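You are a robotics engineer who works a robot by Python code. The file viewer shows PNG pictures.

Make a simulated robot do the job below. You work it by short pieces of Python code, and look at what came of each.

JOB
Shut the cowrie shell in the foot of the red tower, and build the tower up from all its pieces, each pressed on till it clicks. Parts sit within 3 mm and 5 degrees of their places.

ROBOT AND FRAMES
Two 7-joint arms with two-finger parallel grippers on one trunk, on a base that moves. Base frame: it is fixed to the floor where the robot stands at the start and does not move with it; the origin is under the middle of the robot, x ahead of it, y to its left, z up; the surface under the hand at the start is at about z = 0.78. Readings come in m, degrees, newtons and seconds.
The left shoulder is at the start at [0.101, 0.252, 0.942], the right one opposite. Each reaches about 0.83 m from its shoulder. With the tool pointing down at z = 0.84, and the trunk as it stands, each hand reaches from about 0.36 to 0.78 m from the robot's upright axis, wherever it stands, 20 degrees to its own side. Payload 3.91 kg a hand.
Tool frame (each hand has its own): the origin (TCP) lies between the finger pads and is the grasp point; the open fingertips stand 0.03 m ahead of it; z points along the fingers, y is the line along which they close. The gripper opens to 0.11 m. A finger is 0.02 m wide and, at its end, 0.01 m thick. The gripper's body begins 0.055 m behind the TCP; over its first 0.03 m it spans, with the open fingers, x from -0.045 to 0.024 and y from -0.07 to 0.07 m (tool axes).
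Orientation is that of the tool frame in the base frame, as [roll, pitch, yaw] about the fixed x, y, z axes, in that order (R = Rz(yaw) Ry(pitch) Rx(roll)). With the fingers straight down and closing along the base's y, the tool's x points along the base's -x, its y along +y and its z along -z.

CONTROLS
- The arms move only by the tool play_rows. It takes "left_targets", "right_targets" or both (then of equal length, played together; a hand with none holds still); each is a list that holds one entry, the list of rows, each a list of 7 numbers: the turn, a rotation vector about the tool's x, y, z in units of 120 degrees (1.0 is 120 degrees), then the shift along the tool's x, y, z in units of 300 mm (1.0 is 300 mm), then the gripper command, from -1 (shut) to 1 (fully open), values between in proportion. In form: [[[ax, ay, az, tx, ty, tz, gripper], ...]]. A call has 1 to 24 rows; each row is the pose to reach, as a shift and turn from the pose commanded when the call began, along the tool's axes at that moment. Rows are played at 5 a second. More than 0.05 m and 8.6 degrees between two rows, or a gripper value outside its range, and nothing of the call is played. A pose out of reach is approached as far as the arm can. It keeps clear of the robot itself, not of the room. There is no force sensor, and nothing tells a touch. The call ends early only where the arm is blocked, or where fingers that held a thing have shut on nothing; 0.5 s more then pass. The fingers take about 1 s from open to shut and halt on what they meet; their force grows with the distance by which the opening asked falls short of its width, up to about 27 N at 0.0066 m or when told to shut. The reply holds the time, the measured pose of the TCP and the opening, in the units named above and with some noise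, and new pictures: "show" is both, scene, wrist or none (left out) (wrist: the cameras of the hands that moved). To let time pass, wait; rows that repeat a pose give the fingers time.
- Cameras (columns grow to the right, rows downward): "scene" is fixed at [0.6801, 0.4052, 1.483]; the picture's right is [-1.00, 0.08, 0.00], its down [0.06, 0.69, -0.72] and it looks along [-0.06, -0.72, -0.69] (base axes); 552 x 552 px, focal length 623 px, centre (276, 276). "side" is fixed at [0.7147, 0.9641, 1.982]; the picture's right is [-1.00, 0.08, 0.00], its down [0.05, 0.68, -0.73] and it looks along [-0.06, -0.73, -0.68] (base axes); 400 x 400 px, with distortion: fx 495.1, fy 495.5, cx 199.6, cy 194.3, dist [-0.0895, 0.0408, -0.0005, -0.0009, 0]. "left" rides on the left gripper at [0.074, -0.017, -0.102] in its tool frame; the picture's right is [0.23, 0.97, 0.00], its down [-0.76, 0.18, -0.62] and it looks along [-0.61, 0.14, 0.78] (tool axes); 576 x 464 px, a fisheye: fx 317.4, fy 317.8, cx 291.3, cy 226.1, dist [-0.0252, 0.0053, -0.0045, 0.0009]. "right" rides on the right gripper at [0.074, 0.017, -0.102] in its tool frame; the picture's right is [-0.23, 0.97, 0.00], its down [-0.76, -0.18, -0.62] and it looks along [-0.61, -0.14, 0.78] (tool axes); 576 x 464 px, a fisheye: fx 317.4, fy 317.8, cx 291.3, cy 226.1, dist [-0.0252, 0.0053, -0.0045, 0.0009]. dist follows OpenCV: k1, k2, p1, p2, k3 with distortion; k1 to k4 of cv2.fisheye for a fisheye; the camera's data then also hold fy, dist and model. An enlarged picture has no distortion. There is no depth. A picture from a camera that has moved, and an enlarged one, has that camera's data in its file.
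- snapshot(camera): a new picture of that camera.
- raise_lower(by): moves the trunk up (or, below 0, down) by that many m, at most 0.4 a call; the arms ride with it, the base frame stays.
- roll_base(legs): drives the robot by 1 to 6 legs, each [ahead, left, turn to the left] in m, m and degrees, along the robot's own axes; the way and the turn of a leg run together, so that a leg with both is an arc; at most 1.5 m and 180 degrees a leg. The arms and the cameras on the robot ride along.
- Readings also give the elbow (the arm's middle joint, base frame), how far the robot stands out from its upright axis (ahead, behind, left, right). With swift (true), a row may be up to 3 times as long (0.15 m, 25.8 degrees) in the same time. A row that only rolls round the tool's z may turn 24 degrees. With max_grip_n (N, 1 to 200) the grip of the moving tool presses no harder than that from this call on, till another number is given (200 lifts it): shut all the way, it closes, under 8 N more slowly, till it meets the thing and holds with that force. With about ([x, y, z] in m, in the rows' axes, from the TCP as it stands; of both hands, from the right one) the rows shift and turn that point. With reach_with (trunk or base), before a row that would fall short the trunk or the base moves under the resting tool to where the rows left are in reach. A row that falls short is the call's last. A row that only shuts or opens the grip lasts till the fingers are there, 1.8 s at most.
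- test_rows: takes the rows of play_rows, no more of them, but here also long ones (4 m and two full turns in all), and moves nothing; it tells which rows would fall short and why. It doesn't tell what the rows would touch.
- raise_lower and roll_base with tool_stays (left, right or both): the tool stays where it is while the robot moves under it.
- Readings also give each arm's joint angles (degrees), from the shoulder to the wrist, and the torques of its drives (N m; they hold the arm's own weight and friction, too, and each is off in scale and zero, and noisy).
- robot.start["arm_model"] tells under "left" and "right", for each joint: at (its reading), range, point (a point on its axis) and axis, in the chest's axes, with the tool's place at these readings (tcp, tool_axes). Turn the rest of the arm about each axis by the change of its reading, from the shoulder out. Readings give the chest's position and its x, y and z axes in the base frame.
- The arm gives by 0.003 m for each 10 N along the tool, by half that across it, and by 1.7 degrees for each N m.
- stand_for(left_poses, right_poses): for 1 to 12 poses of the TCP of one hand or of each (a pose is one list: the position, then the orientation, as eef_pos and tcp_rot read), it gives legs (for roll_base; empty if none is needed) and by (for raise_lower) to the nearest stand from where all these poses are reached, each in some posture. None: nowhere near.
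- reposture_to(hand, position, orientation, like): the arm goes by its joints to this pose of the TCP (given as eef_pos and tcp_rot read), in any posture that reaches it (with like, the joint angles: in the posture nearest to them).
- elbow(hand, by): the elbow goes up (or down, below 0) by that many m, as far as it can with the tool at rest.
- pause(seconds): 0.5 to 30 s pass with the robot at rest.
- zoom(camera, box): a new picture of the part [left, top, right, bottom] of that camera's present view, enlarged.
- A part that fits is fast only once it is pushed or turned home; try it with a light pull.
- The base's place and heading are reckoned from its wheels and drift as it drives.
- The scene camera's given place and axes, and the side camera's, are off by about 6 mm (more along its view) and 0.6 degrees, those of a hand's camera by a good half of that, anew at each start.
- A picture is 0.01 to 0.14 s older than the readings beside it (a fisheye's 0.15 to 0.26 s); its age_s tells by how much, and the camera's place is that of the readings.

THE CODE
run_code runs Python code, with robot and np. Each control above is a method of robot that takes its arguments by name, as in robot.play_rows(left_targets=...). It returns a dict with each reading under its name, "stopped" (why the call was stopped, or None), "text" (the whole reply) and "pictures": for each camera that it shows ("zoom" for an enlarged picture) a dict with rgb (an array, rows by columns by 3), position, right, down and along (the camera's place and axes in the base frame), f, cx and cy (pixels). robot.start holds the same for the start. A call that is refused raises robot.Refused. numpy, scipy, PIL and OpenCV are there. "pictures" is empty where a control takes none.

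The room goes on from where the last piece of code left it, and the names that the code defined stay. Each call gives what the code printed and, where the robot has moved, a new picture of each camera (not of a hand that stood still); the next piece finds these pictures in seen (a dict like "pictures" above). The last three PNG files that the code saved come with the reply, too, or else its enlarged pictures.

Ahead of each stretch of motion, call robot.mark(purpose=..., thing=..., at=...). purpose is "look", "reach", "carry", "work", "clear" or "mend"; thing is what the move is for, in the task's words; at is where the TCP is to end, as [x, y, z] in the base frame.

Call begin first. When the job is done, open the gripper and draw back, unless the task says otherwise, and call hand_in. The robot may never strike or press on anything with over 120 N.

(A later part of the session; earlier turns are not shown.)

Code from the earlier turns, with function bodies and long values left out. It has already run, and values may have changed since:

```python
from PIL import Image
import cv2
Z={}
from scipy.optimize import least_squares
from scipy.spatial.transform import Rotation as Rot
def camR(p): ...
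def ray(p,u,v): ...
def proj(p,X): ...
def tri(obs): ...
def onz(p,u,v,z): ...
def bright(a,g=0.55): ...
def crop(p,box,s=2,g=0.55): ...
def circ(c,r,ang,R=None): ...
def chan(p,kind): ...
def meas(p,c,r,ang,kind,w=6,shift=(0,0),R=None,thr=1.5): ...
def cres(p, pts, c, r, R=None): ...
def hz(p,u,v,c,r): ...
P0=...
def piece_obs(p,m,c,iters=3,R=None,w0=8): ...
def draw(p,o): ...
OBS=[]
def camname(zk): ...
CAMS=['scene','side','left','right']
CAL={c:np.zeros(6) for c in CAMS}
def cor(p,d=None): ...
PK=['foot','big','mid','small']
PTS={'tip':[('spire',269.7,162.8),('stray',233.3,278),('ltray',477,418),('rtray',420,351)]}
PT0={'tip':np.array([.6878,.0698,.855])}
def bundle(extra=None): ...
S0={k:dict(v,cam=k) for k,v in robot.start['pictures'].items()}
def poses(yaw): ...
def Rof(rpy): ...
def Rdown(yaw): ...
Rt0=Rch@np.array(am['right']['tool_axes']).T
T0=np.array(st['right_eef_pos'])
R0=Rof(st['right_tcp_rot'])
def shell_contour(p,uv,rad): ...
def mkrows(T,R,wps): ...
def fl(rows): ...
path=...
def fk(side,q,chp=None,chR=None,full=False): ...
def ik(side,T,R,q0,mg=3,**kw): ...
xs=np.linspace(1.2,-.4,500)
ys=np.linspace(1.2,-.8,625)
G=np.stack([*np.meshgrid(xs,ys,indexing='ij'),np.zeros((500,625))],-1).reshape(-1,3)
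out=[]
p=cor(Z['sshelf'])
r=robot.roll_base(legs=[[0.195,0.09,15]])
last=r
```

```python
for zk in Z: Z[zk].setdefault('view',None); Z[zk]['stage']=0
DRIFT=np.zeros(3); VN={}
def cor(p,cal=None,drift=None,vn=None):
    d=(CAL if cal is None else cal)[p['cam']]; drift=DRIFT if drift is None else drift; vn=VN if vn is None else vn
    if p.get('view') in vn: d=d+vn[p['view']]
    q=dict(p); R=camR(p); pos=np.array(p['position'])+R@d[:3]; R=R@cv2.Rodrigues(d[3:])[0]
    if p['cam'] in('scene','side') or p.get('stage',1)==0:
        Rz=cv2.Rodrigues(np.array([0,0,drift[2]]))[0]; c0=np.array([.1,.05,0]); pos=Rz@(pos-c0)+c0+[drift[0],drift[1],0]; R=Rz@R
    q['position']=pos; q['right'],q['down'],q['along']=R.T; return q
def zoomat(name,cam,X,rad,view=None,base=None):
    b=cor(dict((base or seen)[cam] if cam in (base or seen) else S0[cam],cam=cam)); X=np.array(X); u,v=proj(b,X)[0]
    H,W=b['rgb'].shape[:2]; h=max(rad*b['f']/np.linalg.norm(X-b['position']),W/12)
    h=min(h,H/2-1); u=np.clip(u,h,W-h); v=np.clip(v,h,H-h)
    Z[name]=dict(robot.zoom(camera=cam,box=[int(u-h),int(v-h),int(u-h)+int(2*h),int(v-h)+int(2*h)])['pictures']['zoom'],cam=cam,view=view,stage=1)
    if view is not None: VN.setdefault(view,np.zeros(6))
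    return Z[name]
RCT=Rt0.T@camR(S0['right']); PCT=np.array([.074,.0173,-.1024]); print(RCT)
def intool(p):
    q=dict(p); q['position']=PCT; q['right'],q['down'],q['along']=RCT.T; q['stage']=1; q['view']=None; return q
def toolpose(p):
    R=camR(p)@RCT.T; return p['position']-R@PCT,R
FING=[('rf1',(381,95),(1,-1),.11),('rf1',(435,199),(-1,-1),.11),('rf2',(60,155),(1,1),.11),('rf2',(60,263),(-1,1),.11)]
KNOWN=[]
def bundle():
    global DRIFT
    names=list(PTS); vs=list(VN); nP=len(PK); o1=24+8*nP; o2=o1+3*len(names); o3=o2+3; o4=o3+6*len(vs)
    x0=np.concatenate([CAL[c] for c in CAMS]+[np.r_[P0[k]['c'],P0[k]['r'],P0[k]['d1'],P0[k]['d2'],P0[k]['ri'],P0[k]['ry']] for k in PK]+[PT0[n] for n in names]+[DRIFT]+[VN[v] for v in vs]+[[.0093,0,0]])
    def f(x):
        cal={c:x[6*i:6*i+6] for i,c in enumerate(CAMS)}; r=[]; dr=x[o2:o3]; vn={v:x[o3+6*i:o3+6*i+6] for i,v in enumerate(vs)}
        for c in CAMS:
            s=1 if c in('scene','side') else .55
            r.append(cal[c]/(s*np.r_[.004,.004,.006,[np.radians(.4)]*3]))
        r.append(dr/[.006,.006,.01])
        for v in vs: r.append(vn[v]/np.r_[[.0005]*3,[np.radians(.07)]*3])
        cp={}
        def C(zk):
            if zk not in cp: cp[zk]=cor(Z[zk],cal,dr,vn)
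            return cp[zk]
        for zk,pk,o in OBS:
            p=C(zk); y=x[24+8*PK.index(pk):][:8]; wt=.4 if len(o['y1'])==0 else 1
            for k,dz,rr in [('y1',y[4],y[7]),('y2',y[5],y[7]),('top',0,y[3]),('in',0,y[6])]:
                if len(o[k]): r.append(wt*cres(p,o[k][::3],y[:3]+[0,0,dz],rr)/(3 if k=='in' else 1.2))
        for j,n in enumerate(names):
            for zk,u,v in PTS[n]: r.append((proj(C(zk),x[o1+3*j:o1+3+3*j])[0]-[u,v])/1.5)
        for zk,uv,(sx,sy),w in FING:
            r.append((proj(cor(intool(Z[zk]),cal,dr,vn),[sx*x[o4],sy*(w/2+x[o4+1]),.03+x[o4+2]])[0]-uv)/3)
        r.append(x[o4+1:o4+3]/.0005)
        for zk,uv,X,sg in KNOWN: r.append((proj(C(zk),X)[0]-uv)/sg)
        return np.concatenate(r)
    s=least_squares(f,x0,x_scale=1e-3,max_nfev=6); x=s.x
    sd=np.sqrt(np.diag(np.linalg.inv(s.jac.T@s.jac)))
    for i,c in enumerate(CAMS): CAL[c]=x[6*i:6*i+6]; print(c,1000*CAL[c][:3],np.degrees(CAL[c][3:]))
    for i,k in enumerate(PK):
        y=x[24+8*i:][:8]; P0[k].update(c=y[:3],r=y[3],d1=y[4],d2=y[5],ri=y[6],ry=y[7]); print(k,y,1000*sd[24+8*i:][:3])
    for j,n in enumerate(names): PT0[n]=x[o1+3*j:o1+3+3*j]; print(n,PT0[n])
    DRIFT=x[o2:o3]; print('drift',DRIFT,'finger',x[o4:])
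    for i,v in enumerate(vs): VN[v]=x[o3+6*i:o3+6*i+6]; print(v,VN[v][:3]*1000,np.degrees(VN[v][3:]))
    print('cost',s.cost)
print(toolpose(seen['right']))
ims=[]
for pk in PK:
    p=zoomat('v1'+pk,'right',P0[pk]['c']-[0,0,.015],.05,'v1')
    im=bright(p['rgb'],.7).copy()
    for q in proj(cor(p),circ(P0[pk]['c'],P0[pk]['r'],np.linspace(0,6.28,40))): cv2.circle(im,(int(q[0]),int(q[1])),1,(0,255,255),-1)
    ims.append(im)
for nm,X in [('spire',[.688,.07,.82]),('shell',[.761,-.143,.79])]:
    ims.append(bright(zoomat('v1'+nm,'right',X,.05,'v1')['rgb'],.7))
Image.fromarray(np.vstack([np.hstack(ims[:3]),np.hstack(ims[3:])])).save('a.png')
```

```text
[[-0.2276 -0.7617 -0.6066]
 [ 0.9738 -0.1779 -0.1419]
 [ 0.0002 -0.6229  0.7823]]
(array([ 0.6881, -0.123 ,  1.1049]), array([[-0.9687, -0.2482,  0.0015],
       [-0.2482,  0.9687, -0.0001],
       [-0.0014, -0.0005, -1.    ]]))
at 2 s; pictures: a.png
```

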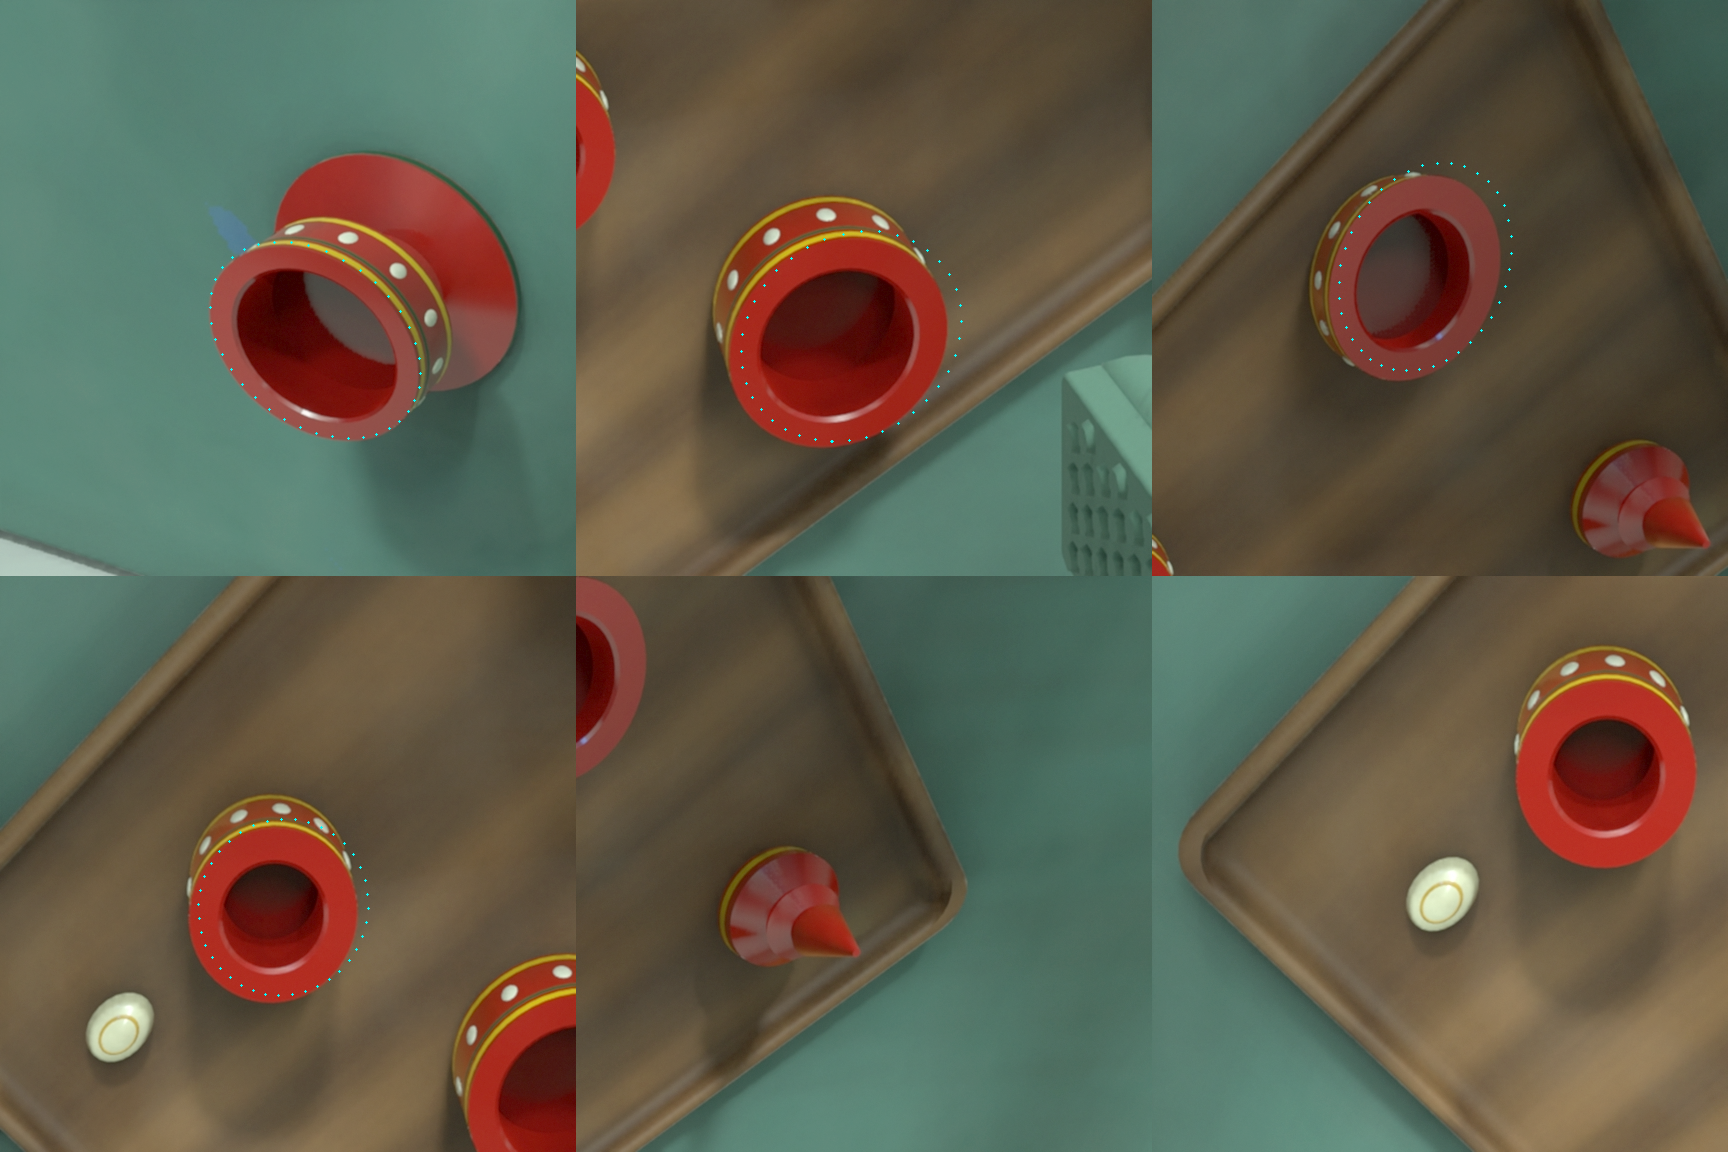

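```python
ims=[]
for pk,uv in [('foot',(315,344)),('big',(837-576,343)),('mid',(1413-1152,278)),('small',(273,914-576))]:
    p=cor(Z['v1'+pk]); o,c,mm=piece_obs(p,P0[pk],onz(p,*uv,P0[pk]['c'][2])); OBS.append(('v1'+pk,pk,o)); ims.append(draw(p,o)); print(pk,c,{k:len(v) for k,v in o.items()})
Image.fromarray(np.hstack(ims)).save('a.png')
PTS['tip'].append(('v1spire',856.5-576,952.5-576))
PTS['shell']=[('tray1',150.2,169.8),('stray',106.5,93.5),('v1shell',1442.5-1152,894-576)]; PT0['shell']=np.array([.761,-.143,.79])
PTS['shellring']=[('tray1',90+345/6,110+274/6),('v1shell',1441-1152,903-576)]; PT0['shellring']=np.array([.761,-.143,.794])
for zk in Z:
    if Z[zk]['stage']==0 and Z[zk]['cam']=='right': Z[zk]['view']='v0'
VN['v0']=np.zeros(6)
bundle()
p=zoomat('v1fing','scene',[.688,-.123,1.09],.07)
T,R=toolpose(seen['right'])
im=bright(p['rgb'],.7).copy()
for X in [(sx*.0093,y,.03) for sx in(-1,1) for y in(-.055,.055,.065)]:
    q=proj(cor(p),T+R@X)[0]; cv2.circle(im,(int(q[0]),int(q[1])),2,(255,0,0),-1); print(X,q)
Image.fromarray(im).resize((1104,1104),Image.BICUBIC).save('b.png')
```

```text
foot [ 0.7491 -0.3296  0.849 ] {'y1': 39, 'y2': 38, 'top': 49, 'in': 41}
big [ 0.7668 -0.0249  0.8248] {'y1': 41, 'y2': 39, 'top': 49, 'in': 32}
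mid [ 0.6307 -0.0254  0.8247] {'y1': 31, 'y2': 1, 'top': 49, 'in': 41}
small [ 0.722  -0.1057  0.8256] {'y1': 41, 'y2': 39, 'top': 49, 'in': 22}
scene [-1.7233  1.6446  2.1276] [ 0.2236  0.1567 -0.4123]
side [ 1.1382 -0.3165 -1.1861] [ 0.1303 -0.1813 -0.0413]
left [-0.7289 -1.2809  5.3139] [ 0.0787  0.0541 -0.0374]
right [-2.4163 -1.4116 -4.2983] [ 0.1152 -0.3035  0.0414]
foot [ 0.749  -0.3349  0.8462  0.03   -0.0035 -0.0266  0.0239  0.0302] [1.2152 1.0572 1.9239]
big [ 0.7669 -0.0275  0.822   0.0276 -0.0036 -0.0296  0.0202  0.0277] [1.1696 0.8557 1.7506]
mid [ 0.6298 -0.0278  0.8221  0.024  -0.0036 -0.0296  0.0167  0.0242] [1.0445 0.8258 1.7433]
small [ 0.722  -0.1087  0.8221  0.0206 -0.0035 -0.0296  0.0132  0.0207] [1.0901 0.7569 1.7725]
tip [0.6903 0.0652 0.854 ]
shell [ 0.7627 -0.1486  0.7864]
shellring [ 0.763  -0.1487  0.7916]
drift [ 0.0026 -0.0009 -0.0034] finger [ 0.0093  0.0002 -0.0001]
v1 [ 0.0067  0.29   -0.3914] [-0.03    0.0017 -0.0022]
v0 [ 0.0101 -0.2274  0.2415] [ 0.0343 -0.0232  0.003 ]
cost 18.005824236059702
(-0.0093, -0.055, 0.03) [192.0648 211.5082]
(-0.0093, 0.055, 0.03) [308.2487 466.3074]
(-0.0093, 0.065, 0.03) [320.2273 492.5771]
(0.0093, -0.055, 0.03) [258.9652 198.819 ]
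(0.0093, 0.055, 0.03) [382.3808 450.2402]
(0.0093, 0.065, 0.03) [395.0939 476.1392]
at 2 s; pictures: a.png, b.png
```

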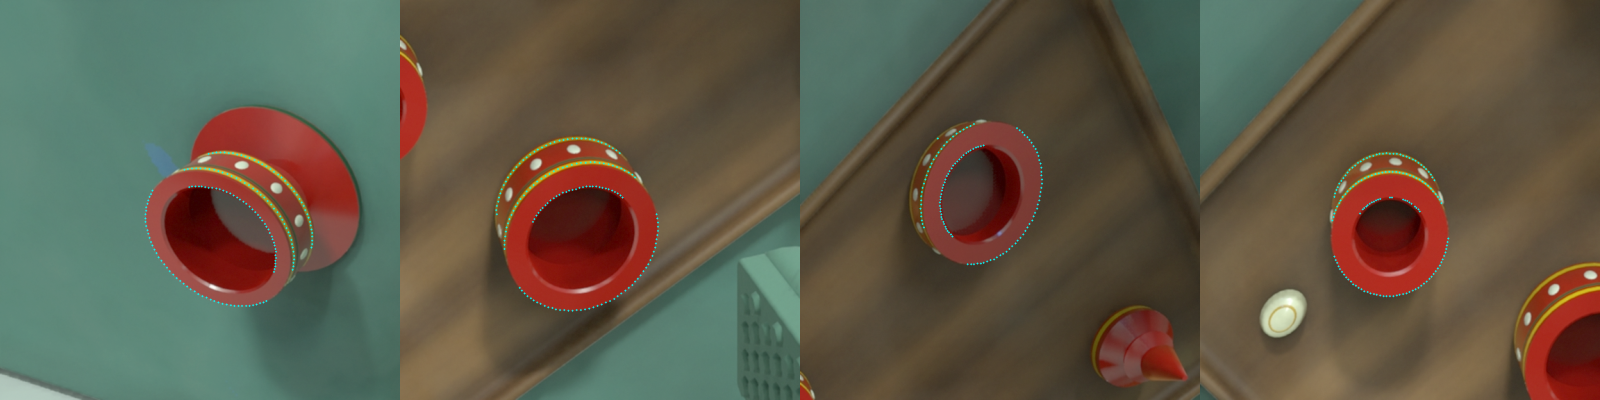

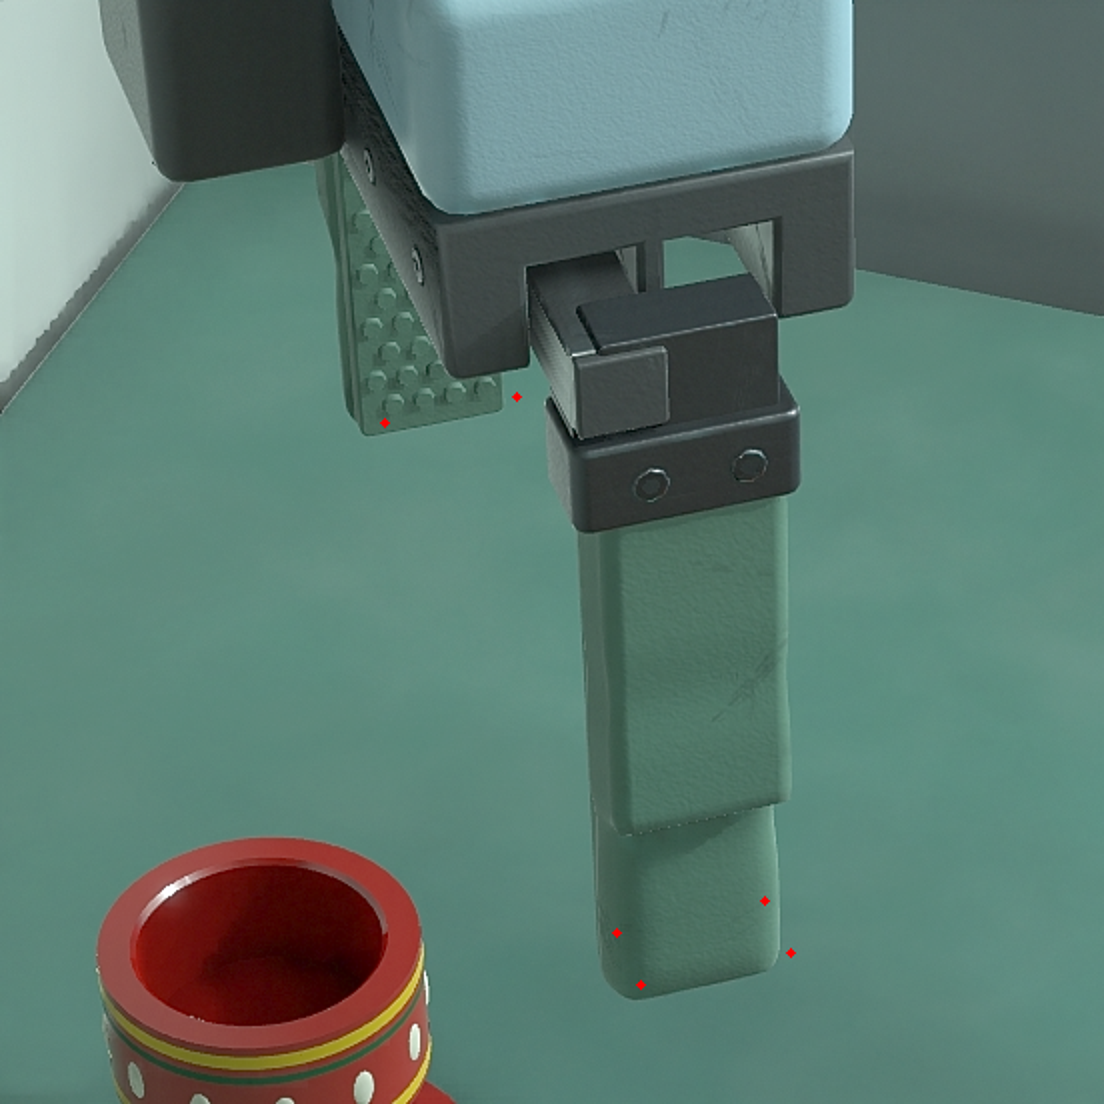

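```python
T,R=toolpose(seen['right'])
KNOWN+=[('v1fing',np.array([183,217.5]),T+R@[-.0093,-.055,.03],5),('v1fing',np.array([251,204.5]),T+R@[.0093,-.055,.03],5)]
bundle()
from scipy.spatial.transform import Slerp
Tc=(T+np.array(last['right_eef_pos']))/2; Rc=Rof([180,0.05,-165.65]); Gc=1.
def gw(w): return w/.055-1
def bez(ctrl,n=400):
    t=np.linspace(0,1,n)[:,None,None]; P=np.array(ctrl,float)[None].repeat(n,0)
    while P.shape[1]>1: P=P[:,:-1]*(1-t)+P[:,1:]*t
    return P[:,0]
def plan(ctrl,R1=None,g=None,step=.035,n=None,gspan=(0,.8),rspan=(0,1),ease=True):
    P=bez([Tc]+list(ctrl)) if not isinstance(ctrl,np.ndarray) else ctrl
    R1=Rc if R1 is None else R1; g=Gc if g is None else g
    L=np.r_[0,np.cumsum(np.linalg.norm(np.diff(P,axis=0),axis=1))]+np.arange(len(P))*1e-12
    ang=np.degrees(Rot.from_matrix(Rc.T@R1).magnitude())
    if n is None: n=int(max(2,np.ceil(1.35*L[-1]/step),np.ceil(1.35*ang/7.5/(rspan[1]-rspan[0]))))
    u=np.arange(1,n+1)/n; s=(.4*u+.6*(1-np.cos(np.pi*u))/2) if ease else u
    sl=Slerp([0,1],Rot.from_matrix([Rc,R1])); W=[]
    for si in s:
        p=np.array([np.interp(si*L[-1],L,P[:,k]) for k in range(3)])
        W.append((p,sl(np.clip((si-rspan[0])/(rspan[1]-rspan[0]),0,1)).as_matrix(),Gc+(g-Gc)*np.clip((si-gspan[0])/(gspan[1]-gspan[0]),0,1)))
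    return W
LOG=[]
def play(W,**kw):
    global Tc,Rc,Gc,last
    r=robot.play_rows(right_targets=fl(mkrows(Tc,Rc,W)),**kw); last=r
    Tc,Rc,Gc=np.array(W[-1][0]),W[-1][1],W[-1][2]
    e=np.array(r['right_eef_pos'])-Tc; er=np.degrees(Rot.from_matrix(Rof(r['right_tcp_rot'])@Rc.T).as_rotvec()); LOG.append((Tc,e,er,r['right_joint angles'],r['right_joint torques']))
    print('stopped',r['stopped'],'| cmd',Tc,'err mm',np.round(e*1000,1),'rot err',np.round(er,2),'grip',r['right_grip_width'],'\n   q',r['right_joint angles'],'tau',r['right_joint torques'],'chest',r['chest position'],'elbow',r['right_elbow'])
    if r['stopped']: print(r['text'])
    return r
sh=PT0['shell']; tgt=np.array([sh[0],sh[1],.862])
W=plan([tgt+[0,0,.1],tgt],Rdown(136),gw(.04))
t=robot.test_rows(right_targets=fl(mkrows(Tc,Rc,W))); print(len(W),t['text'])
if 'every row' in t['text']:
    robot.mark(purpose='reach',thing='cowrie shell',at=[float(sh[0]),float(sh[1]),.813]); play(W)
```

```text
scene [-0.7302  0.6309  2.3505] [ 0.2305  0.1608 -0.3638]
side [ 1.4353 -0.9764  0.0759] [ 0.1477 -0.1557 -0.0092]
left [-0.7947 -1.2297  4.1439] [ 0.0737  0.0123 -0.015 ]
right [-2.3886 -1.1847 -5.5625] [ 0.1414 -0.3223  0.0572]
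foot [ 0.7475 -0.3348  0.8478  0.03   -0.0035 -0.0266  0.0239  0.0302] [0.8755 1.0501 1.5074]
big [ 0.7656 -0.0279  0.8236  0.0275 -0.0036 -0.0296  0.0202  0.0277] [0.8787 0.7951 1.3389]
mid [ 0.6287 -0.0281  0.8236  0.024  -0.0036 -0.0296  0.0166  0.0242] [0.8031 0.7688 1.3349]
small [ 0.7207 -0.109   0.8236  0.0205 -0.0035 -0.0296  0.0132  0.0207] [0.7831 0.715  1.3495]
tip [0.6891 0.0648 0.8555]
shell [ 0.7613 -0.1488  0.788 ]
shellring [ 0.7616 -0.1489  0.7932]
drift [ 0.0023 -0.0011 -0.0032] finger [ 0.0094  0.0006 -0.0001]
v1 [-0.056   0.109  -0.5714] [-0.0108 -0.0078 -0.001 ]
v0 [ 0.0465 -0.1923  0.2392] [ 0.0275 -0.0179  0.0051]
cost 19.54201586970029
11 every row is in reach
stopped None | cmd [ 0.7613 -0.1488  0.862 ] err mm [ 1.   2.  -1.1] rot err [-0.29  0.14 -0.2 ] grip 0.0408 
   q [14.4, 130.9, 18.7, 105.0, 124.0, -71.5, 83.4] tau [9.47, 8.89, 9.16, -3.65, -0.08, 0.06, -0.01] chest [0.2628, 0.1348, 0.9539] elbow [0.5187, -0.3151, 1.1338]
at 5 s; pictures: scene, right, side
```

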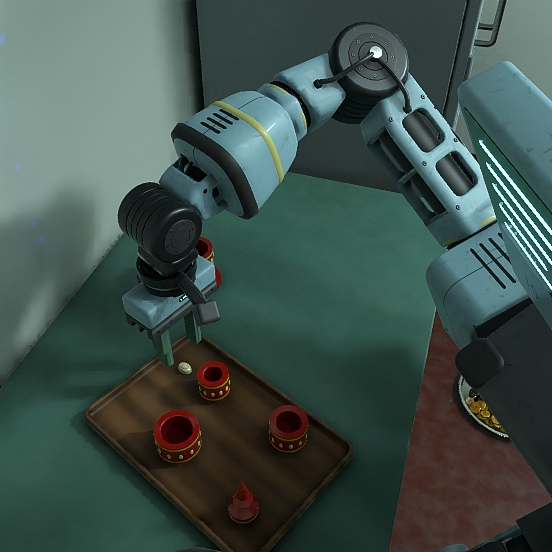

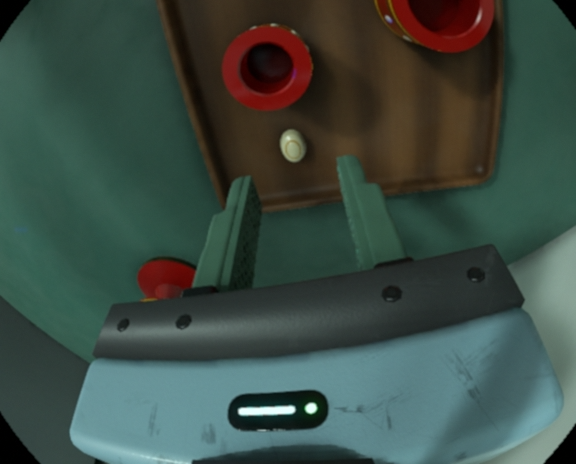

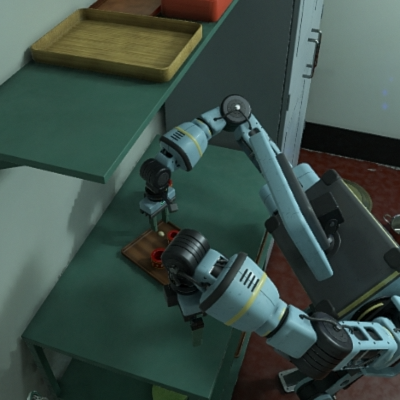

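```python
T,R=toolpose(seen['right']); print(T,last['right_eef_pos'],Rot.from_matrix(R).as_euler('xyz',degrees=True),last['right_tcp_rot'])
p=zoomat('v2small','right',P0['small']['c'],.035,'v2'); o,c,mm=piece_obs(cor(p),P0['small'],P0['small']['c'],w0=14); print(c,{k:len(v) for k,v in o.items()}); OBS.append(('v2small','small',o))
a=draw(p,o)
def mark_pts(p,Xs,g=.7):
    im=bright(p['rgb'],g).copy()
    for X in Xs:
        q=proj(cor(p),X)[0]; cv2.circle(im,(int(q[0]),int(q[1])),1,(255,0,0),-1); print(np.round(q,1),end=' ')
    print(); return im
w=.0408/2+.0005
Xs=[T+R@(sx*.0094,y,.03) for sx in(-1,1) for y in(-w,w)]+[PT0['shell'],PT0['shellring']]
p=zoomat('v2shell','right',[.7613,-.1488,.812],.04,'v2'); Image.fromarray(mark_pts(p,Xs)).resize((1152,1152),Image.BICUBIC).save('b.png')
p=zoomat('v2fing','scene',[.7613,-.1488,.825],.05); Image.fromarray(mark_pts(p,Xs)).resize((1104,1104),Image.BICUBIC).save('c.png')
Image.fromarray(a).save('a.png')
```

```text
[ 0.7624 -0.147   0.8599] [0.7623, -0.1468, 0.8609] [-179.6952   -0.0504  135.8168] [-179.7, 0.1, 135.8]
[ 0.7156 -0.1015  0.8232] {'y1': 0, 'y2': 0, 'top': 49, 'in': 33}
[175.  452.5] [466.7 395.3] [134.7 339.2] [447.2 273. ] [291.1 241.1] [292.1 256.3] 
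[309.9 194.8] [175.7 305.1] [368.5 235.1] [234.6 347.7] [294.9 380. ] [291.6 365.7]
at 5 s; pictures: b.png, c.png, a.png
```

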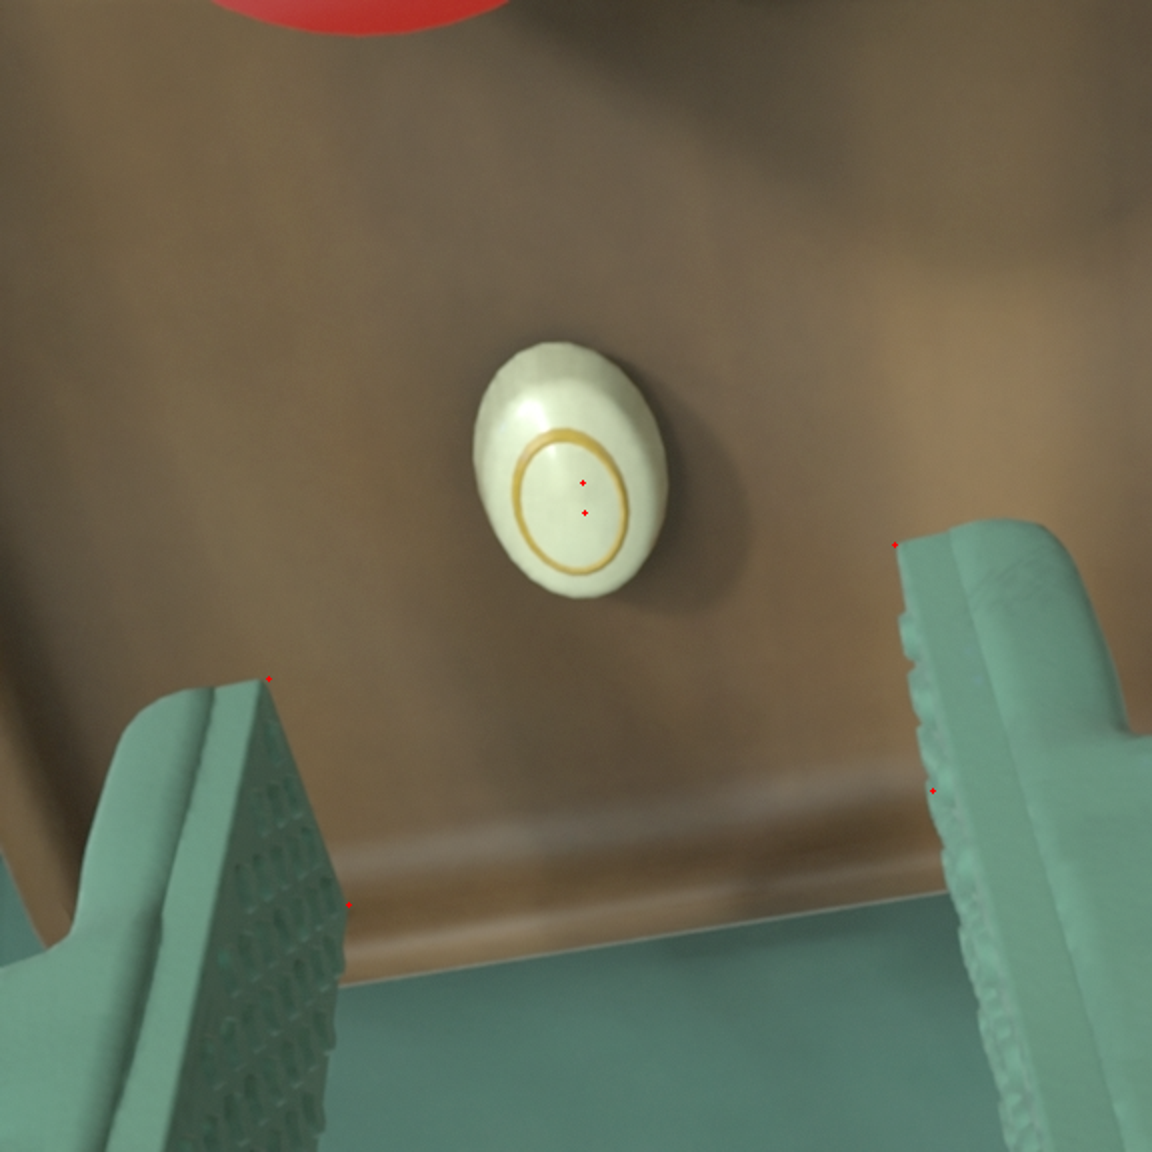

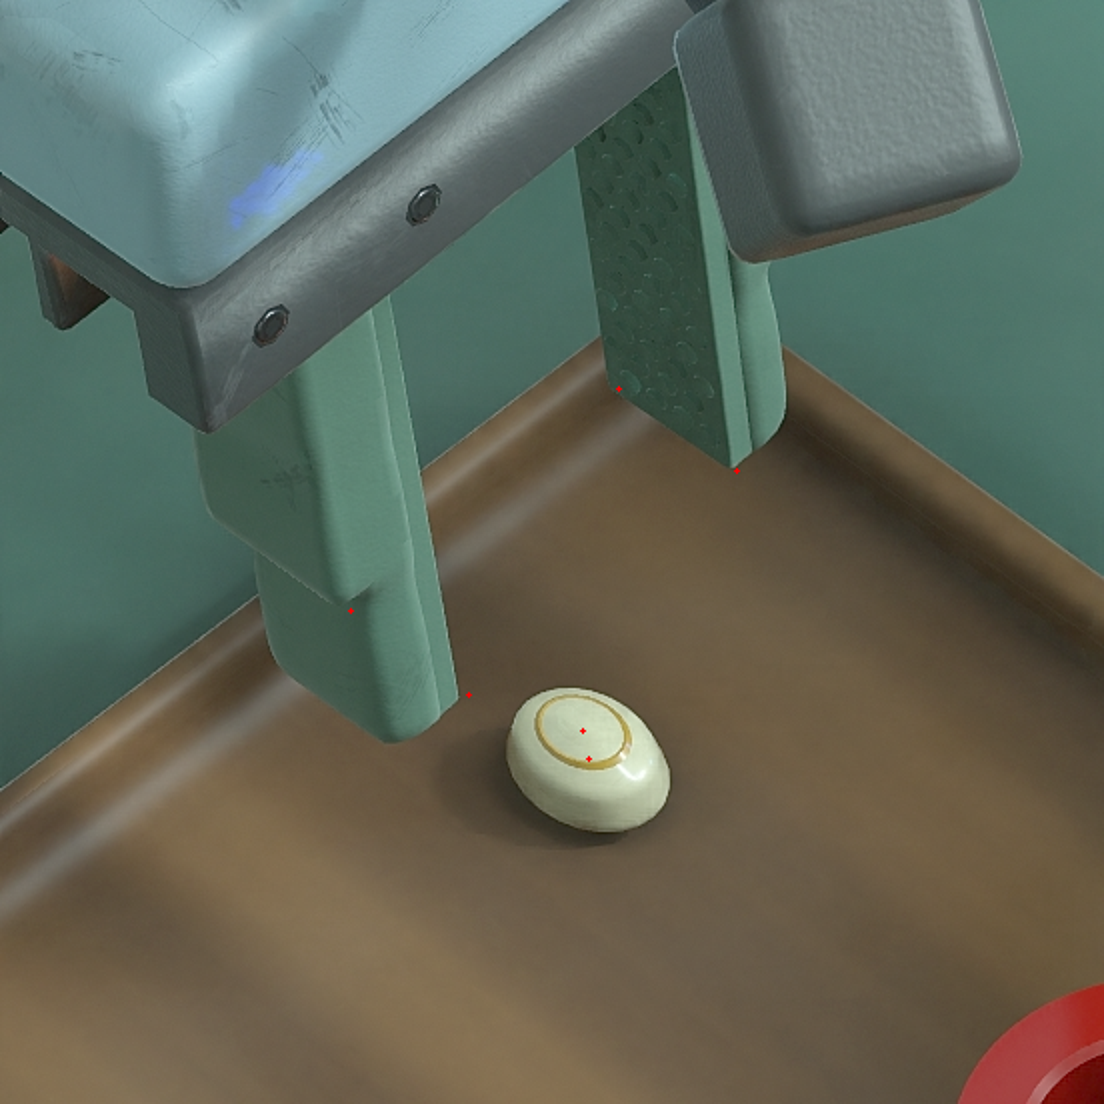

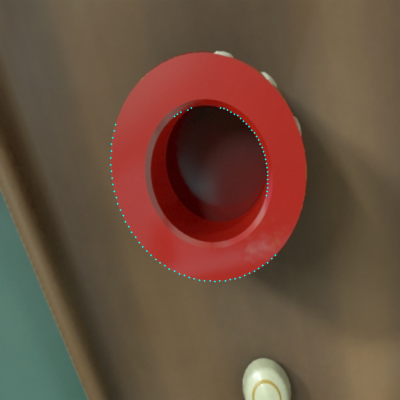

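```python
OBS.pop()
p=cor(Z['v2small']); m=P0['small']; c=m['c'].copy(); full=np.linspace(0,2*np.pi,90,endpoint=False)
print(proj(p,c),p['f'],p['cx'],p['cy'])
for it in range(3):
    pts=meas(p,c,m['r'],full,'redout',14); c=least_squares(lambda x:cres(p,pts,x,m['r']),c,loss='cauchy',x_scale=1e-3).x; print(c,len(pts),np.abs(cres(p,pts,c,m['r'])).mean())
im=mark_pts(Z['v2small'],circ(m['c'],m['r'],full[::10]))
for q in pts: cv2.circle(im,(int(q[0]),int(q[1])),1,(0,255,255),-1)
Image.fromarray(im).save('a.png')
```

```text
[[306.335  326.3925]] 835.6 379.4 772.2
[ 0.7207 -0.1089  0.8213] 22 7.2185587254396895
[ 0.7211 -0.1082  0.8198] 22 7.491710383449728
[ 0.7215 -0.1076  0.8186] 24 6.927998891574691
[417.7 403. ] [440.4 306.7] [398.5 207.1] [304.6 160.1] [211.3 197.3] [170.9 293.1] [195.8 392.3] [265.6 453. ] [349.6 457. ]
at 5 s; pictures: a.png
```

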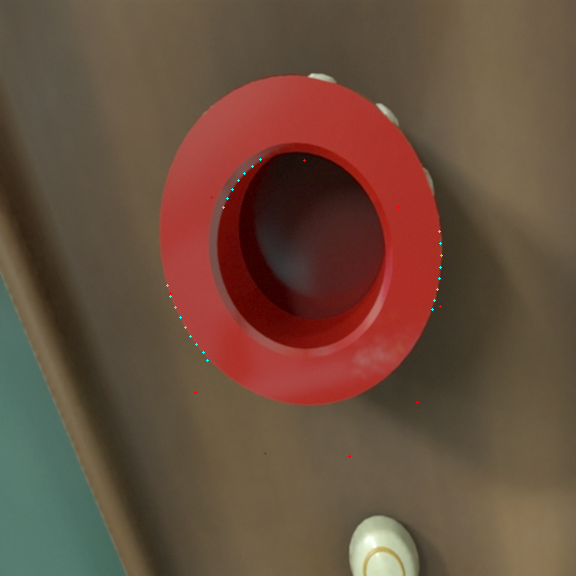

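```python
q=robot.zoom(camera='scene',box=[160,340,252,432])['pictures']['zoom']
Image.fromarray(np.hstack([bright(Z['tray1']['rgb'],.7),bright(q['rgb'],.7)])).save('a.png')
pr=dict(seen['right'],cam='right')
Image.fromarray(mark_pts(pr,list(circ(m['c'],m['r'],full[::10]))+list(circ(P0['big']['c'],P0['big']['r'],full[::10]))+[PT0['shell']])).resize((1152,928)).save('b.png')
print(proj(cor(Z['v2small']),PT0['shellring']),{k:v for k,v in Z['v2small'].items() if k[0]!='_' and k!='rgb'})
```

```text
[304.6  94.4] [311.9  65.7] [297.2  38.7] [266.7  27.4] [236.   38.1] [220.7  64.5] [226.8  93. ] [250.1 111.2] [280.2 111.8] [486.9  35.5] [496.8   3.7] [484.1 -31.6] [452.6 -55.1] [416.  -54.4] [393.4 -27.9] [397.1  11.2] [423.8  42.1] [458.9  50.8] [294.5 149.4] 
[[389.251  577.3354]] {'position': array([ 0.7216, -0.0828,  0.9623]), 'right': array([ 0.8414,  0.5403, -0.0052]), 'down': array([ 0.4254, -0.6563,  0.6232]), 'along': array([ 0.3333, -0.5265, -0.7821]), 'f': 835.6, 'cx': 379.4, 'cy': 772.2, 'age_s': 0.223, 'cam': 'right', 'view': 'v2', 'stage': 1}
at 5 s; pictures: a.png, b.png
```

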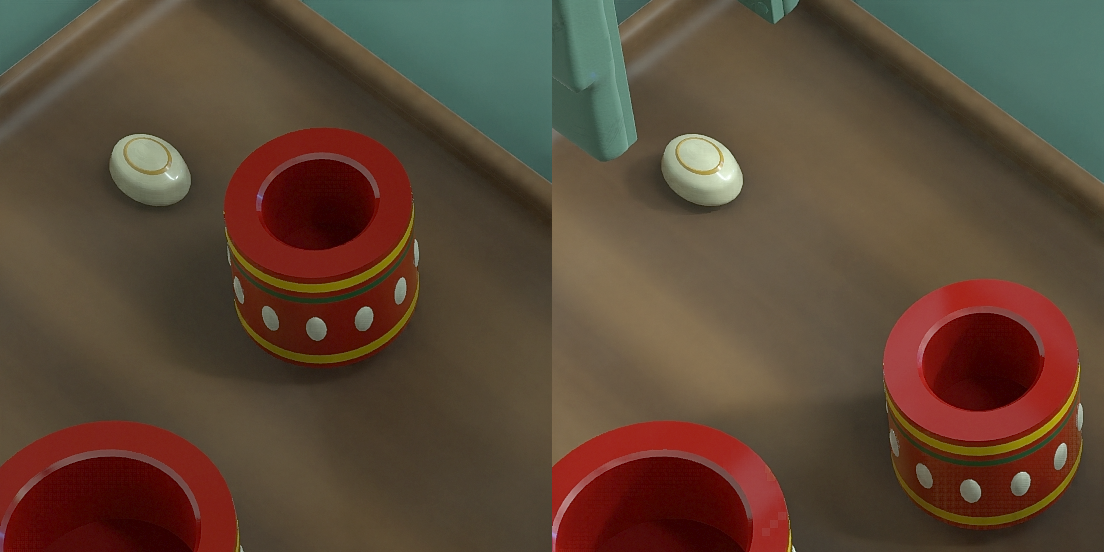

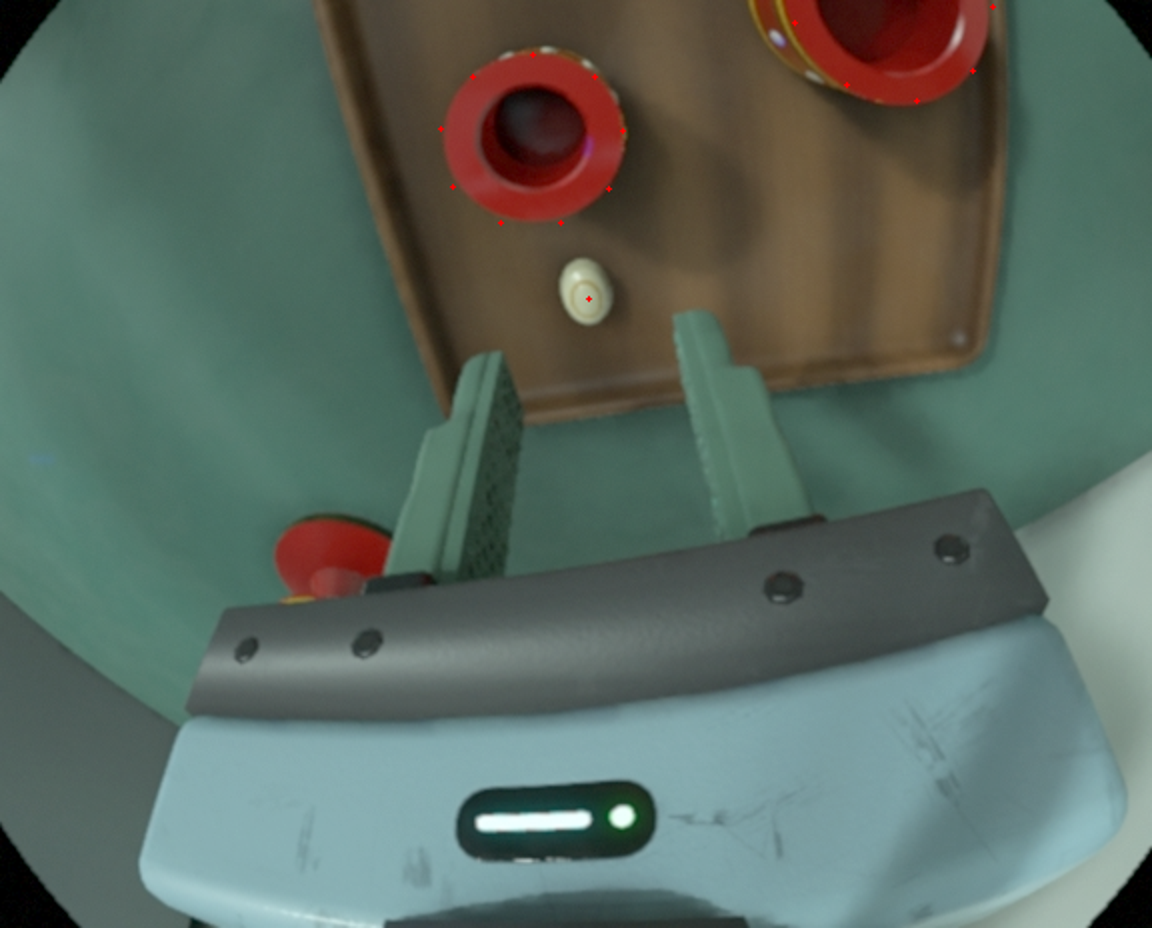

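```python
import time
a=robot.snapshot(camera='scene'); print(a['text'])
time.sleep(1)
b=robot.snapshot(camera='scene'); print(b['text'])
c=robot.snapshot(camera='right'); print(c['text'])
Image.fromarray(np.hstack([bright(a['pictures']['scene']['rgb'],.7),bright(b['pictures']['scene']['rgb'],.7)])).save('a.png')
Image.fromarray(bright(c['pictures']['right']['rgb'],.7)).save('b.png')
```

```text
taken
taken
taken
at 5 s; pictures: a.png, b.png
```

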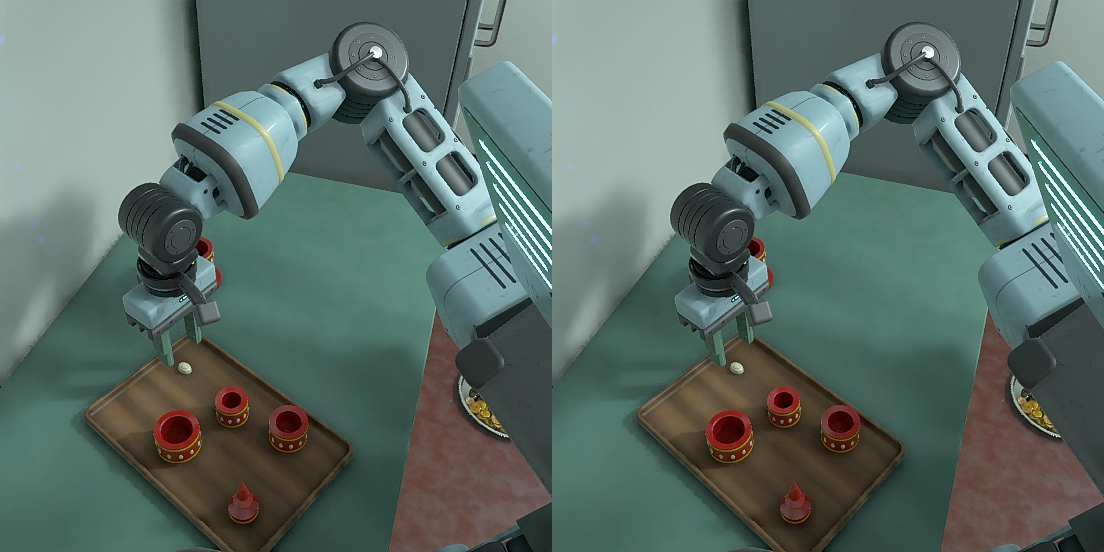

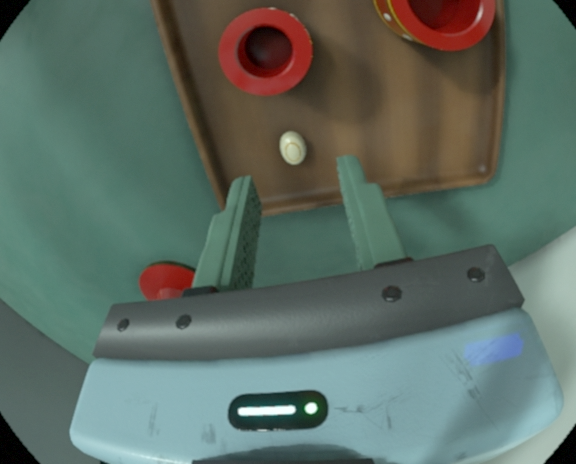

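```python
r=robot.pause(seconds=0.5); last=r; print(r['clock'],r['right_eef_pos'],r['right_tcp_rot'],r['right_grip_width'])
a=robot.snapshot(camera='scene'); c=robot.snapshot(camera='right'); print(toolpose(c['pictures']['right']))
q=robot.zoom(camera='scene',box=[135,340,335,540])['pictures']['zoom']
Image.fromarray(np.hstack([bright(Z['tray']['rgb'],.7),bright(q['rgb'],.7)])).save('a.png')
Image.fromarray(bright(c['pictures']['right']['rgb'],.7)).save('b.png')
```

```text
5.3 [0.7622, -0.1468, 0.861] [-179.7, 0.0, 136.0] 0.0408
(array([ 0.7622, -0.1471,  0.8602]), array([[-0.7183,  0.6957, -0.0041],
       [ 0.6957,  0.7183, -0.0027],
       [ 0.0011, -0.0048, -1.    ]]))
at 5 s; pictures: scene, side, a.png, b.png
```

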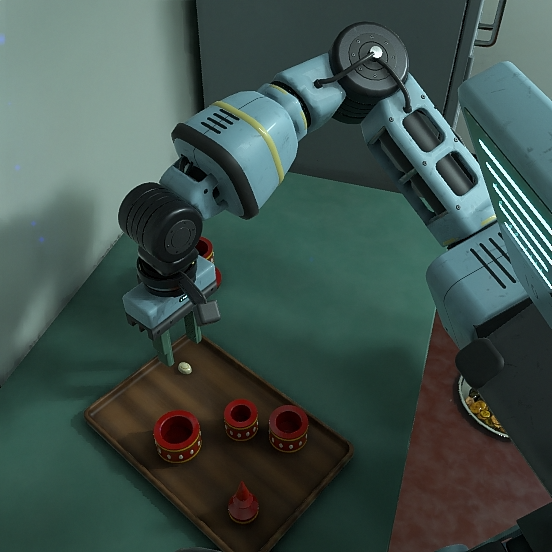

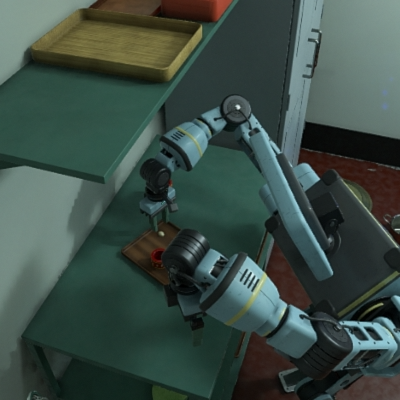

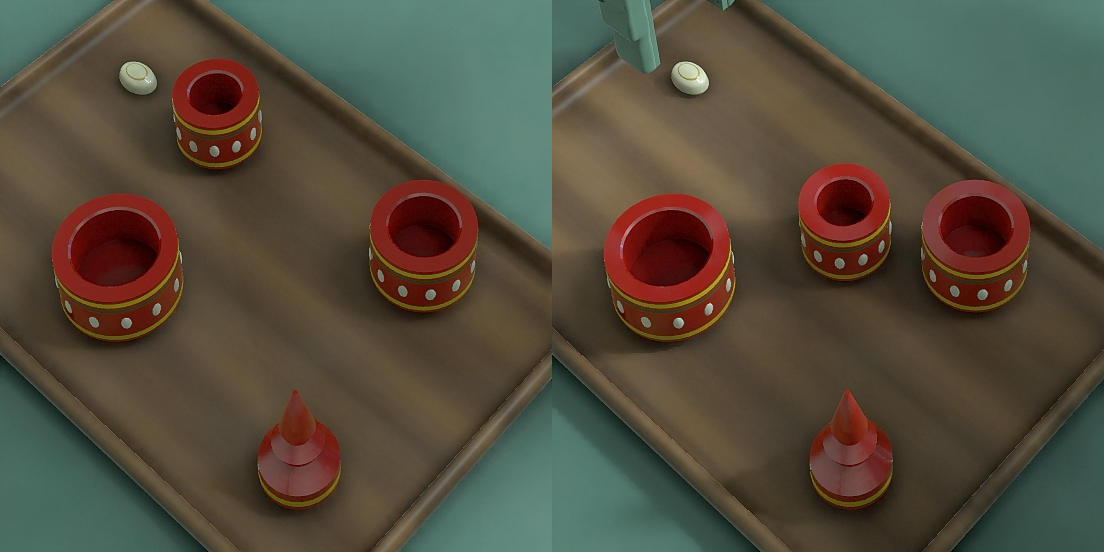

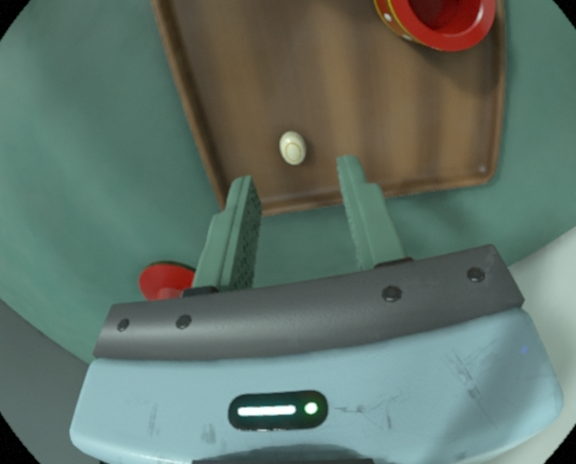

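```python
def snapR():
    global cur
    cur={'right':robot.snapshot(camera='right')['pictures']['right']}; return toolpose(cur['right'])
T,R=snapR()
p=zoomat('v2shell','right',[.7613,-.1488,.812],.04,'v2',cur)
def ringc(p,uv,rad):
    y=chan(p,'yellow'); u,v=uv; m=np.zeros_like(y,bool); m[v-rad:v+rad,u-rad:u+rad]=1
    pts=np.argwhere(m&(y>.6*y[m].max()))[:,::-1]+.5; return cv2.fitEllipse(pts.astype(np.float32)),pts
e,pts=ringc(p,(286,252),45); print(e)
e1,_=ringc(Z['tray1'],(147,156),30); print(e1)
PTS['shellring']=[('tray1',*e1[0]),PTS['shellring'][1],('v2shell',*e[0])]
PTS['shell'].append(('v2shell',285,235))
FING+=[('v2shell',(132.5,339.5),(1,-1),.0408),('v2shell',(173,452),(-1,-1),.0408),('v2shell',(448,271.5),(1,1),.0408)]
KNOWN+=[('v2fing',np.array(uv),T+R@X,3) for uv,X in [((366.5,234),(.0094,-w,.03)),((230,349),(.0094,w,.03)),((306,193.5),(-.0094,-w,.03))]]
bundle()
P=np.array([onz(cor(p),*q,PT0['shellring'][2])[:2] for q in pts]); print(cv2.fitEllipse((P*1000).astype(np.float32)))
# foot: cavity floor and table height
pf=cor(Z['foot']); fc=P0['foot']['c']
def fitcirc(p,uv,c,r0,z0,fixr=False):
    uv=np.array(uv,float)
    s=least_squares(lambda x:np.r_[cres(p,uv,[c[0],c[1],x[1]],x[0]),(x[0]-r0)*(1e6 if fixr else 0)],[r0,z0],x_scale=1e-3); return s.x,np.abs(s.fun).max()
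cv=lambda L:[(100+u/2.4,70+v/2.4) for u,v in L]
print('base bottom',fitcirc(pf,cv([(76,770),(130,868),(250,940),(400,962),(560,935),(700,852),(775,745)]),fc,.04,.78))
print('bore top',fitcirc(pf,cv([(170,250),(225,165),(300,125),(400,108),(500,125),(570,175),(597,230)]),fc,.023,.847))
print('floor',fitcirc(pf,cv([(290,293),(340,274),(400,266),(440,267)]),fc,.0228,.82,True))
pb=cor(Z['big']); cv=lambda L:[(100+u/2.6,100+v/2.6) for u,v in L]
print('big bottom',fitcirc(pb,cv([(300,865),(420,891),(540,878),(650,828)]),P0['big']['c'],.0275,.79,True))
ps=cor(Z['spire']); cv=lambda L:[(150+u/3,130+v/3) for u,v in L]; tp=PT0['tip']
print('spire cone base',fitcirc(ps,cv([(117,540),(140,425),(190,350),(150,655),(250,745),(375,776),(500,748),(600,665),(653,520),(630,405),(560,320)]),tp,.017,.80))
print('spire yellow',fitcirc(ps,cv([(250,795),(380,830),(520,795)]),tp,.0172,.795,True),'bottom',fitcirc(ps,cv([(280,843),(385,862),(500,840)]),tp,.017,.79,True))
print('spire collar',fitcirc(ps,cv([(202,410),(240,515),(375,572),(505,515),(553,410)]),tp,.011,.82))
```

```text
((285.513671875, 251.81204223632812), (52.52313995361328, 69.20494842529297), 165.58961486816406)
((147.53053283691406, 155.57391357421875), (33.100223541259766, 46.14431381225586), 111.51544189453125)
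scene [-0.7121  0.3191  2.7194] [ 0.223   0.1961 -0.4021]
side [ 1.3068 -1.3811  1.115 ] [ 0.1402 -0.1316 -0.0416]
left [-0.9059 -1.2961  3.8134] [ 0.1074  0.0256 -0.0036]
right [-2.428  -0.9384 -5.7947] [ 0.2025 -0.303   0.0596]
foot [ 0.7467 -0.3345  0.848   0.03   -0.0035 -0.0265  0.0238  0.0302] [0.5057 0.943  0.9953]
big [ 0.7647 -0.0278  0.8239  0.0275 -0.0035 -0.0295  0.0202  0.0277] [0.4557 0.5233 0.8932]
mid [ 0.6278 -0.028   0.8241  0.024  -0.0035 -0.0295  0.0166  0.0242] [0.4573 0.534  0.892 ]
small [ 0.7198 -0.1088  0.824   0.0205 -0.0035 -0.0295  0.0132  0.0207] [0.3423 0.5284 0.8652]
tip [0.6882 0.0648 0.8559]
shell [ 0.7603 -0.1485  0.7883]
shellring [ 0.7606 -0.1488  0.7936]
drift [ 0.0021 -0.0011 -0.003 ] finger [ 0.0094  0.0007 -0.0001]
v1 [-0.0275 -0.1349 -0.655 ] [ 0.0132 -0.0056 -0.0002]
v0 [ 0.0685 -0.2042  0.2522] [ 0.0279 -0.0171  0.0033]
v2 [0.2315 0.2126 0.0559] [-0.0149  0.0148  0.0036]
cost 21.29650835762308
((760.6673583984375, -148.93096923828125), (8.46721363067627, 11.889973640441895), 44.2091064453125)
base bottom (array([0.0401, 0.7784]), np.float64(2.9388860891474122))
bore top (array([0.0228, 0.847 ]), np.float64(0.9180985044675782))
floor (array([0.0228, 0.8244]), np.float64(0.45857762016603104))
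big bottom (array([0.0275, 0.7911]), np.float64(1.1942062688788315))
spire cone base (array([0.017 , 0.8027]), np.float64(0.4882301861884739))
spire yellow (array([0.0172, 0.7958]), np.float64(0.9118344831949918)) bottom (array([0.017 , 0.7907]), np.float64(0.9180822944653684))
spire collar (array([0.011 , 0.8175]), np.float64(0.3842110956120189))
at 5 s; pictures: 070_zoom.png
```

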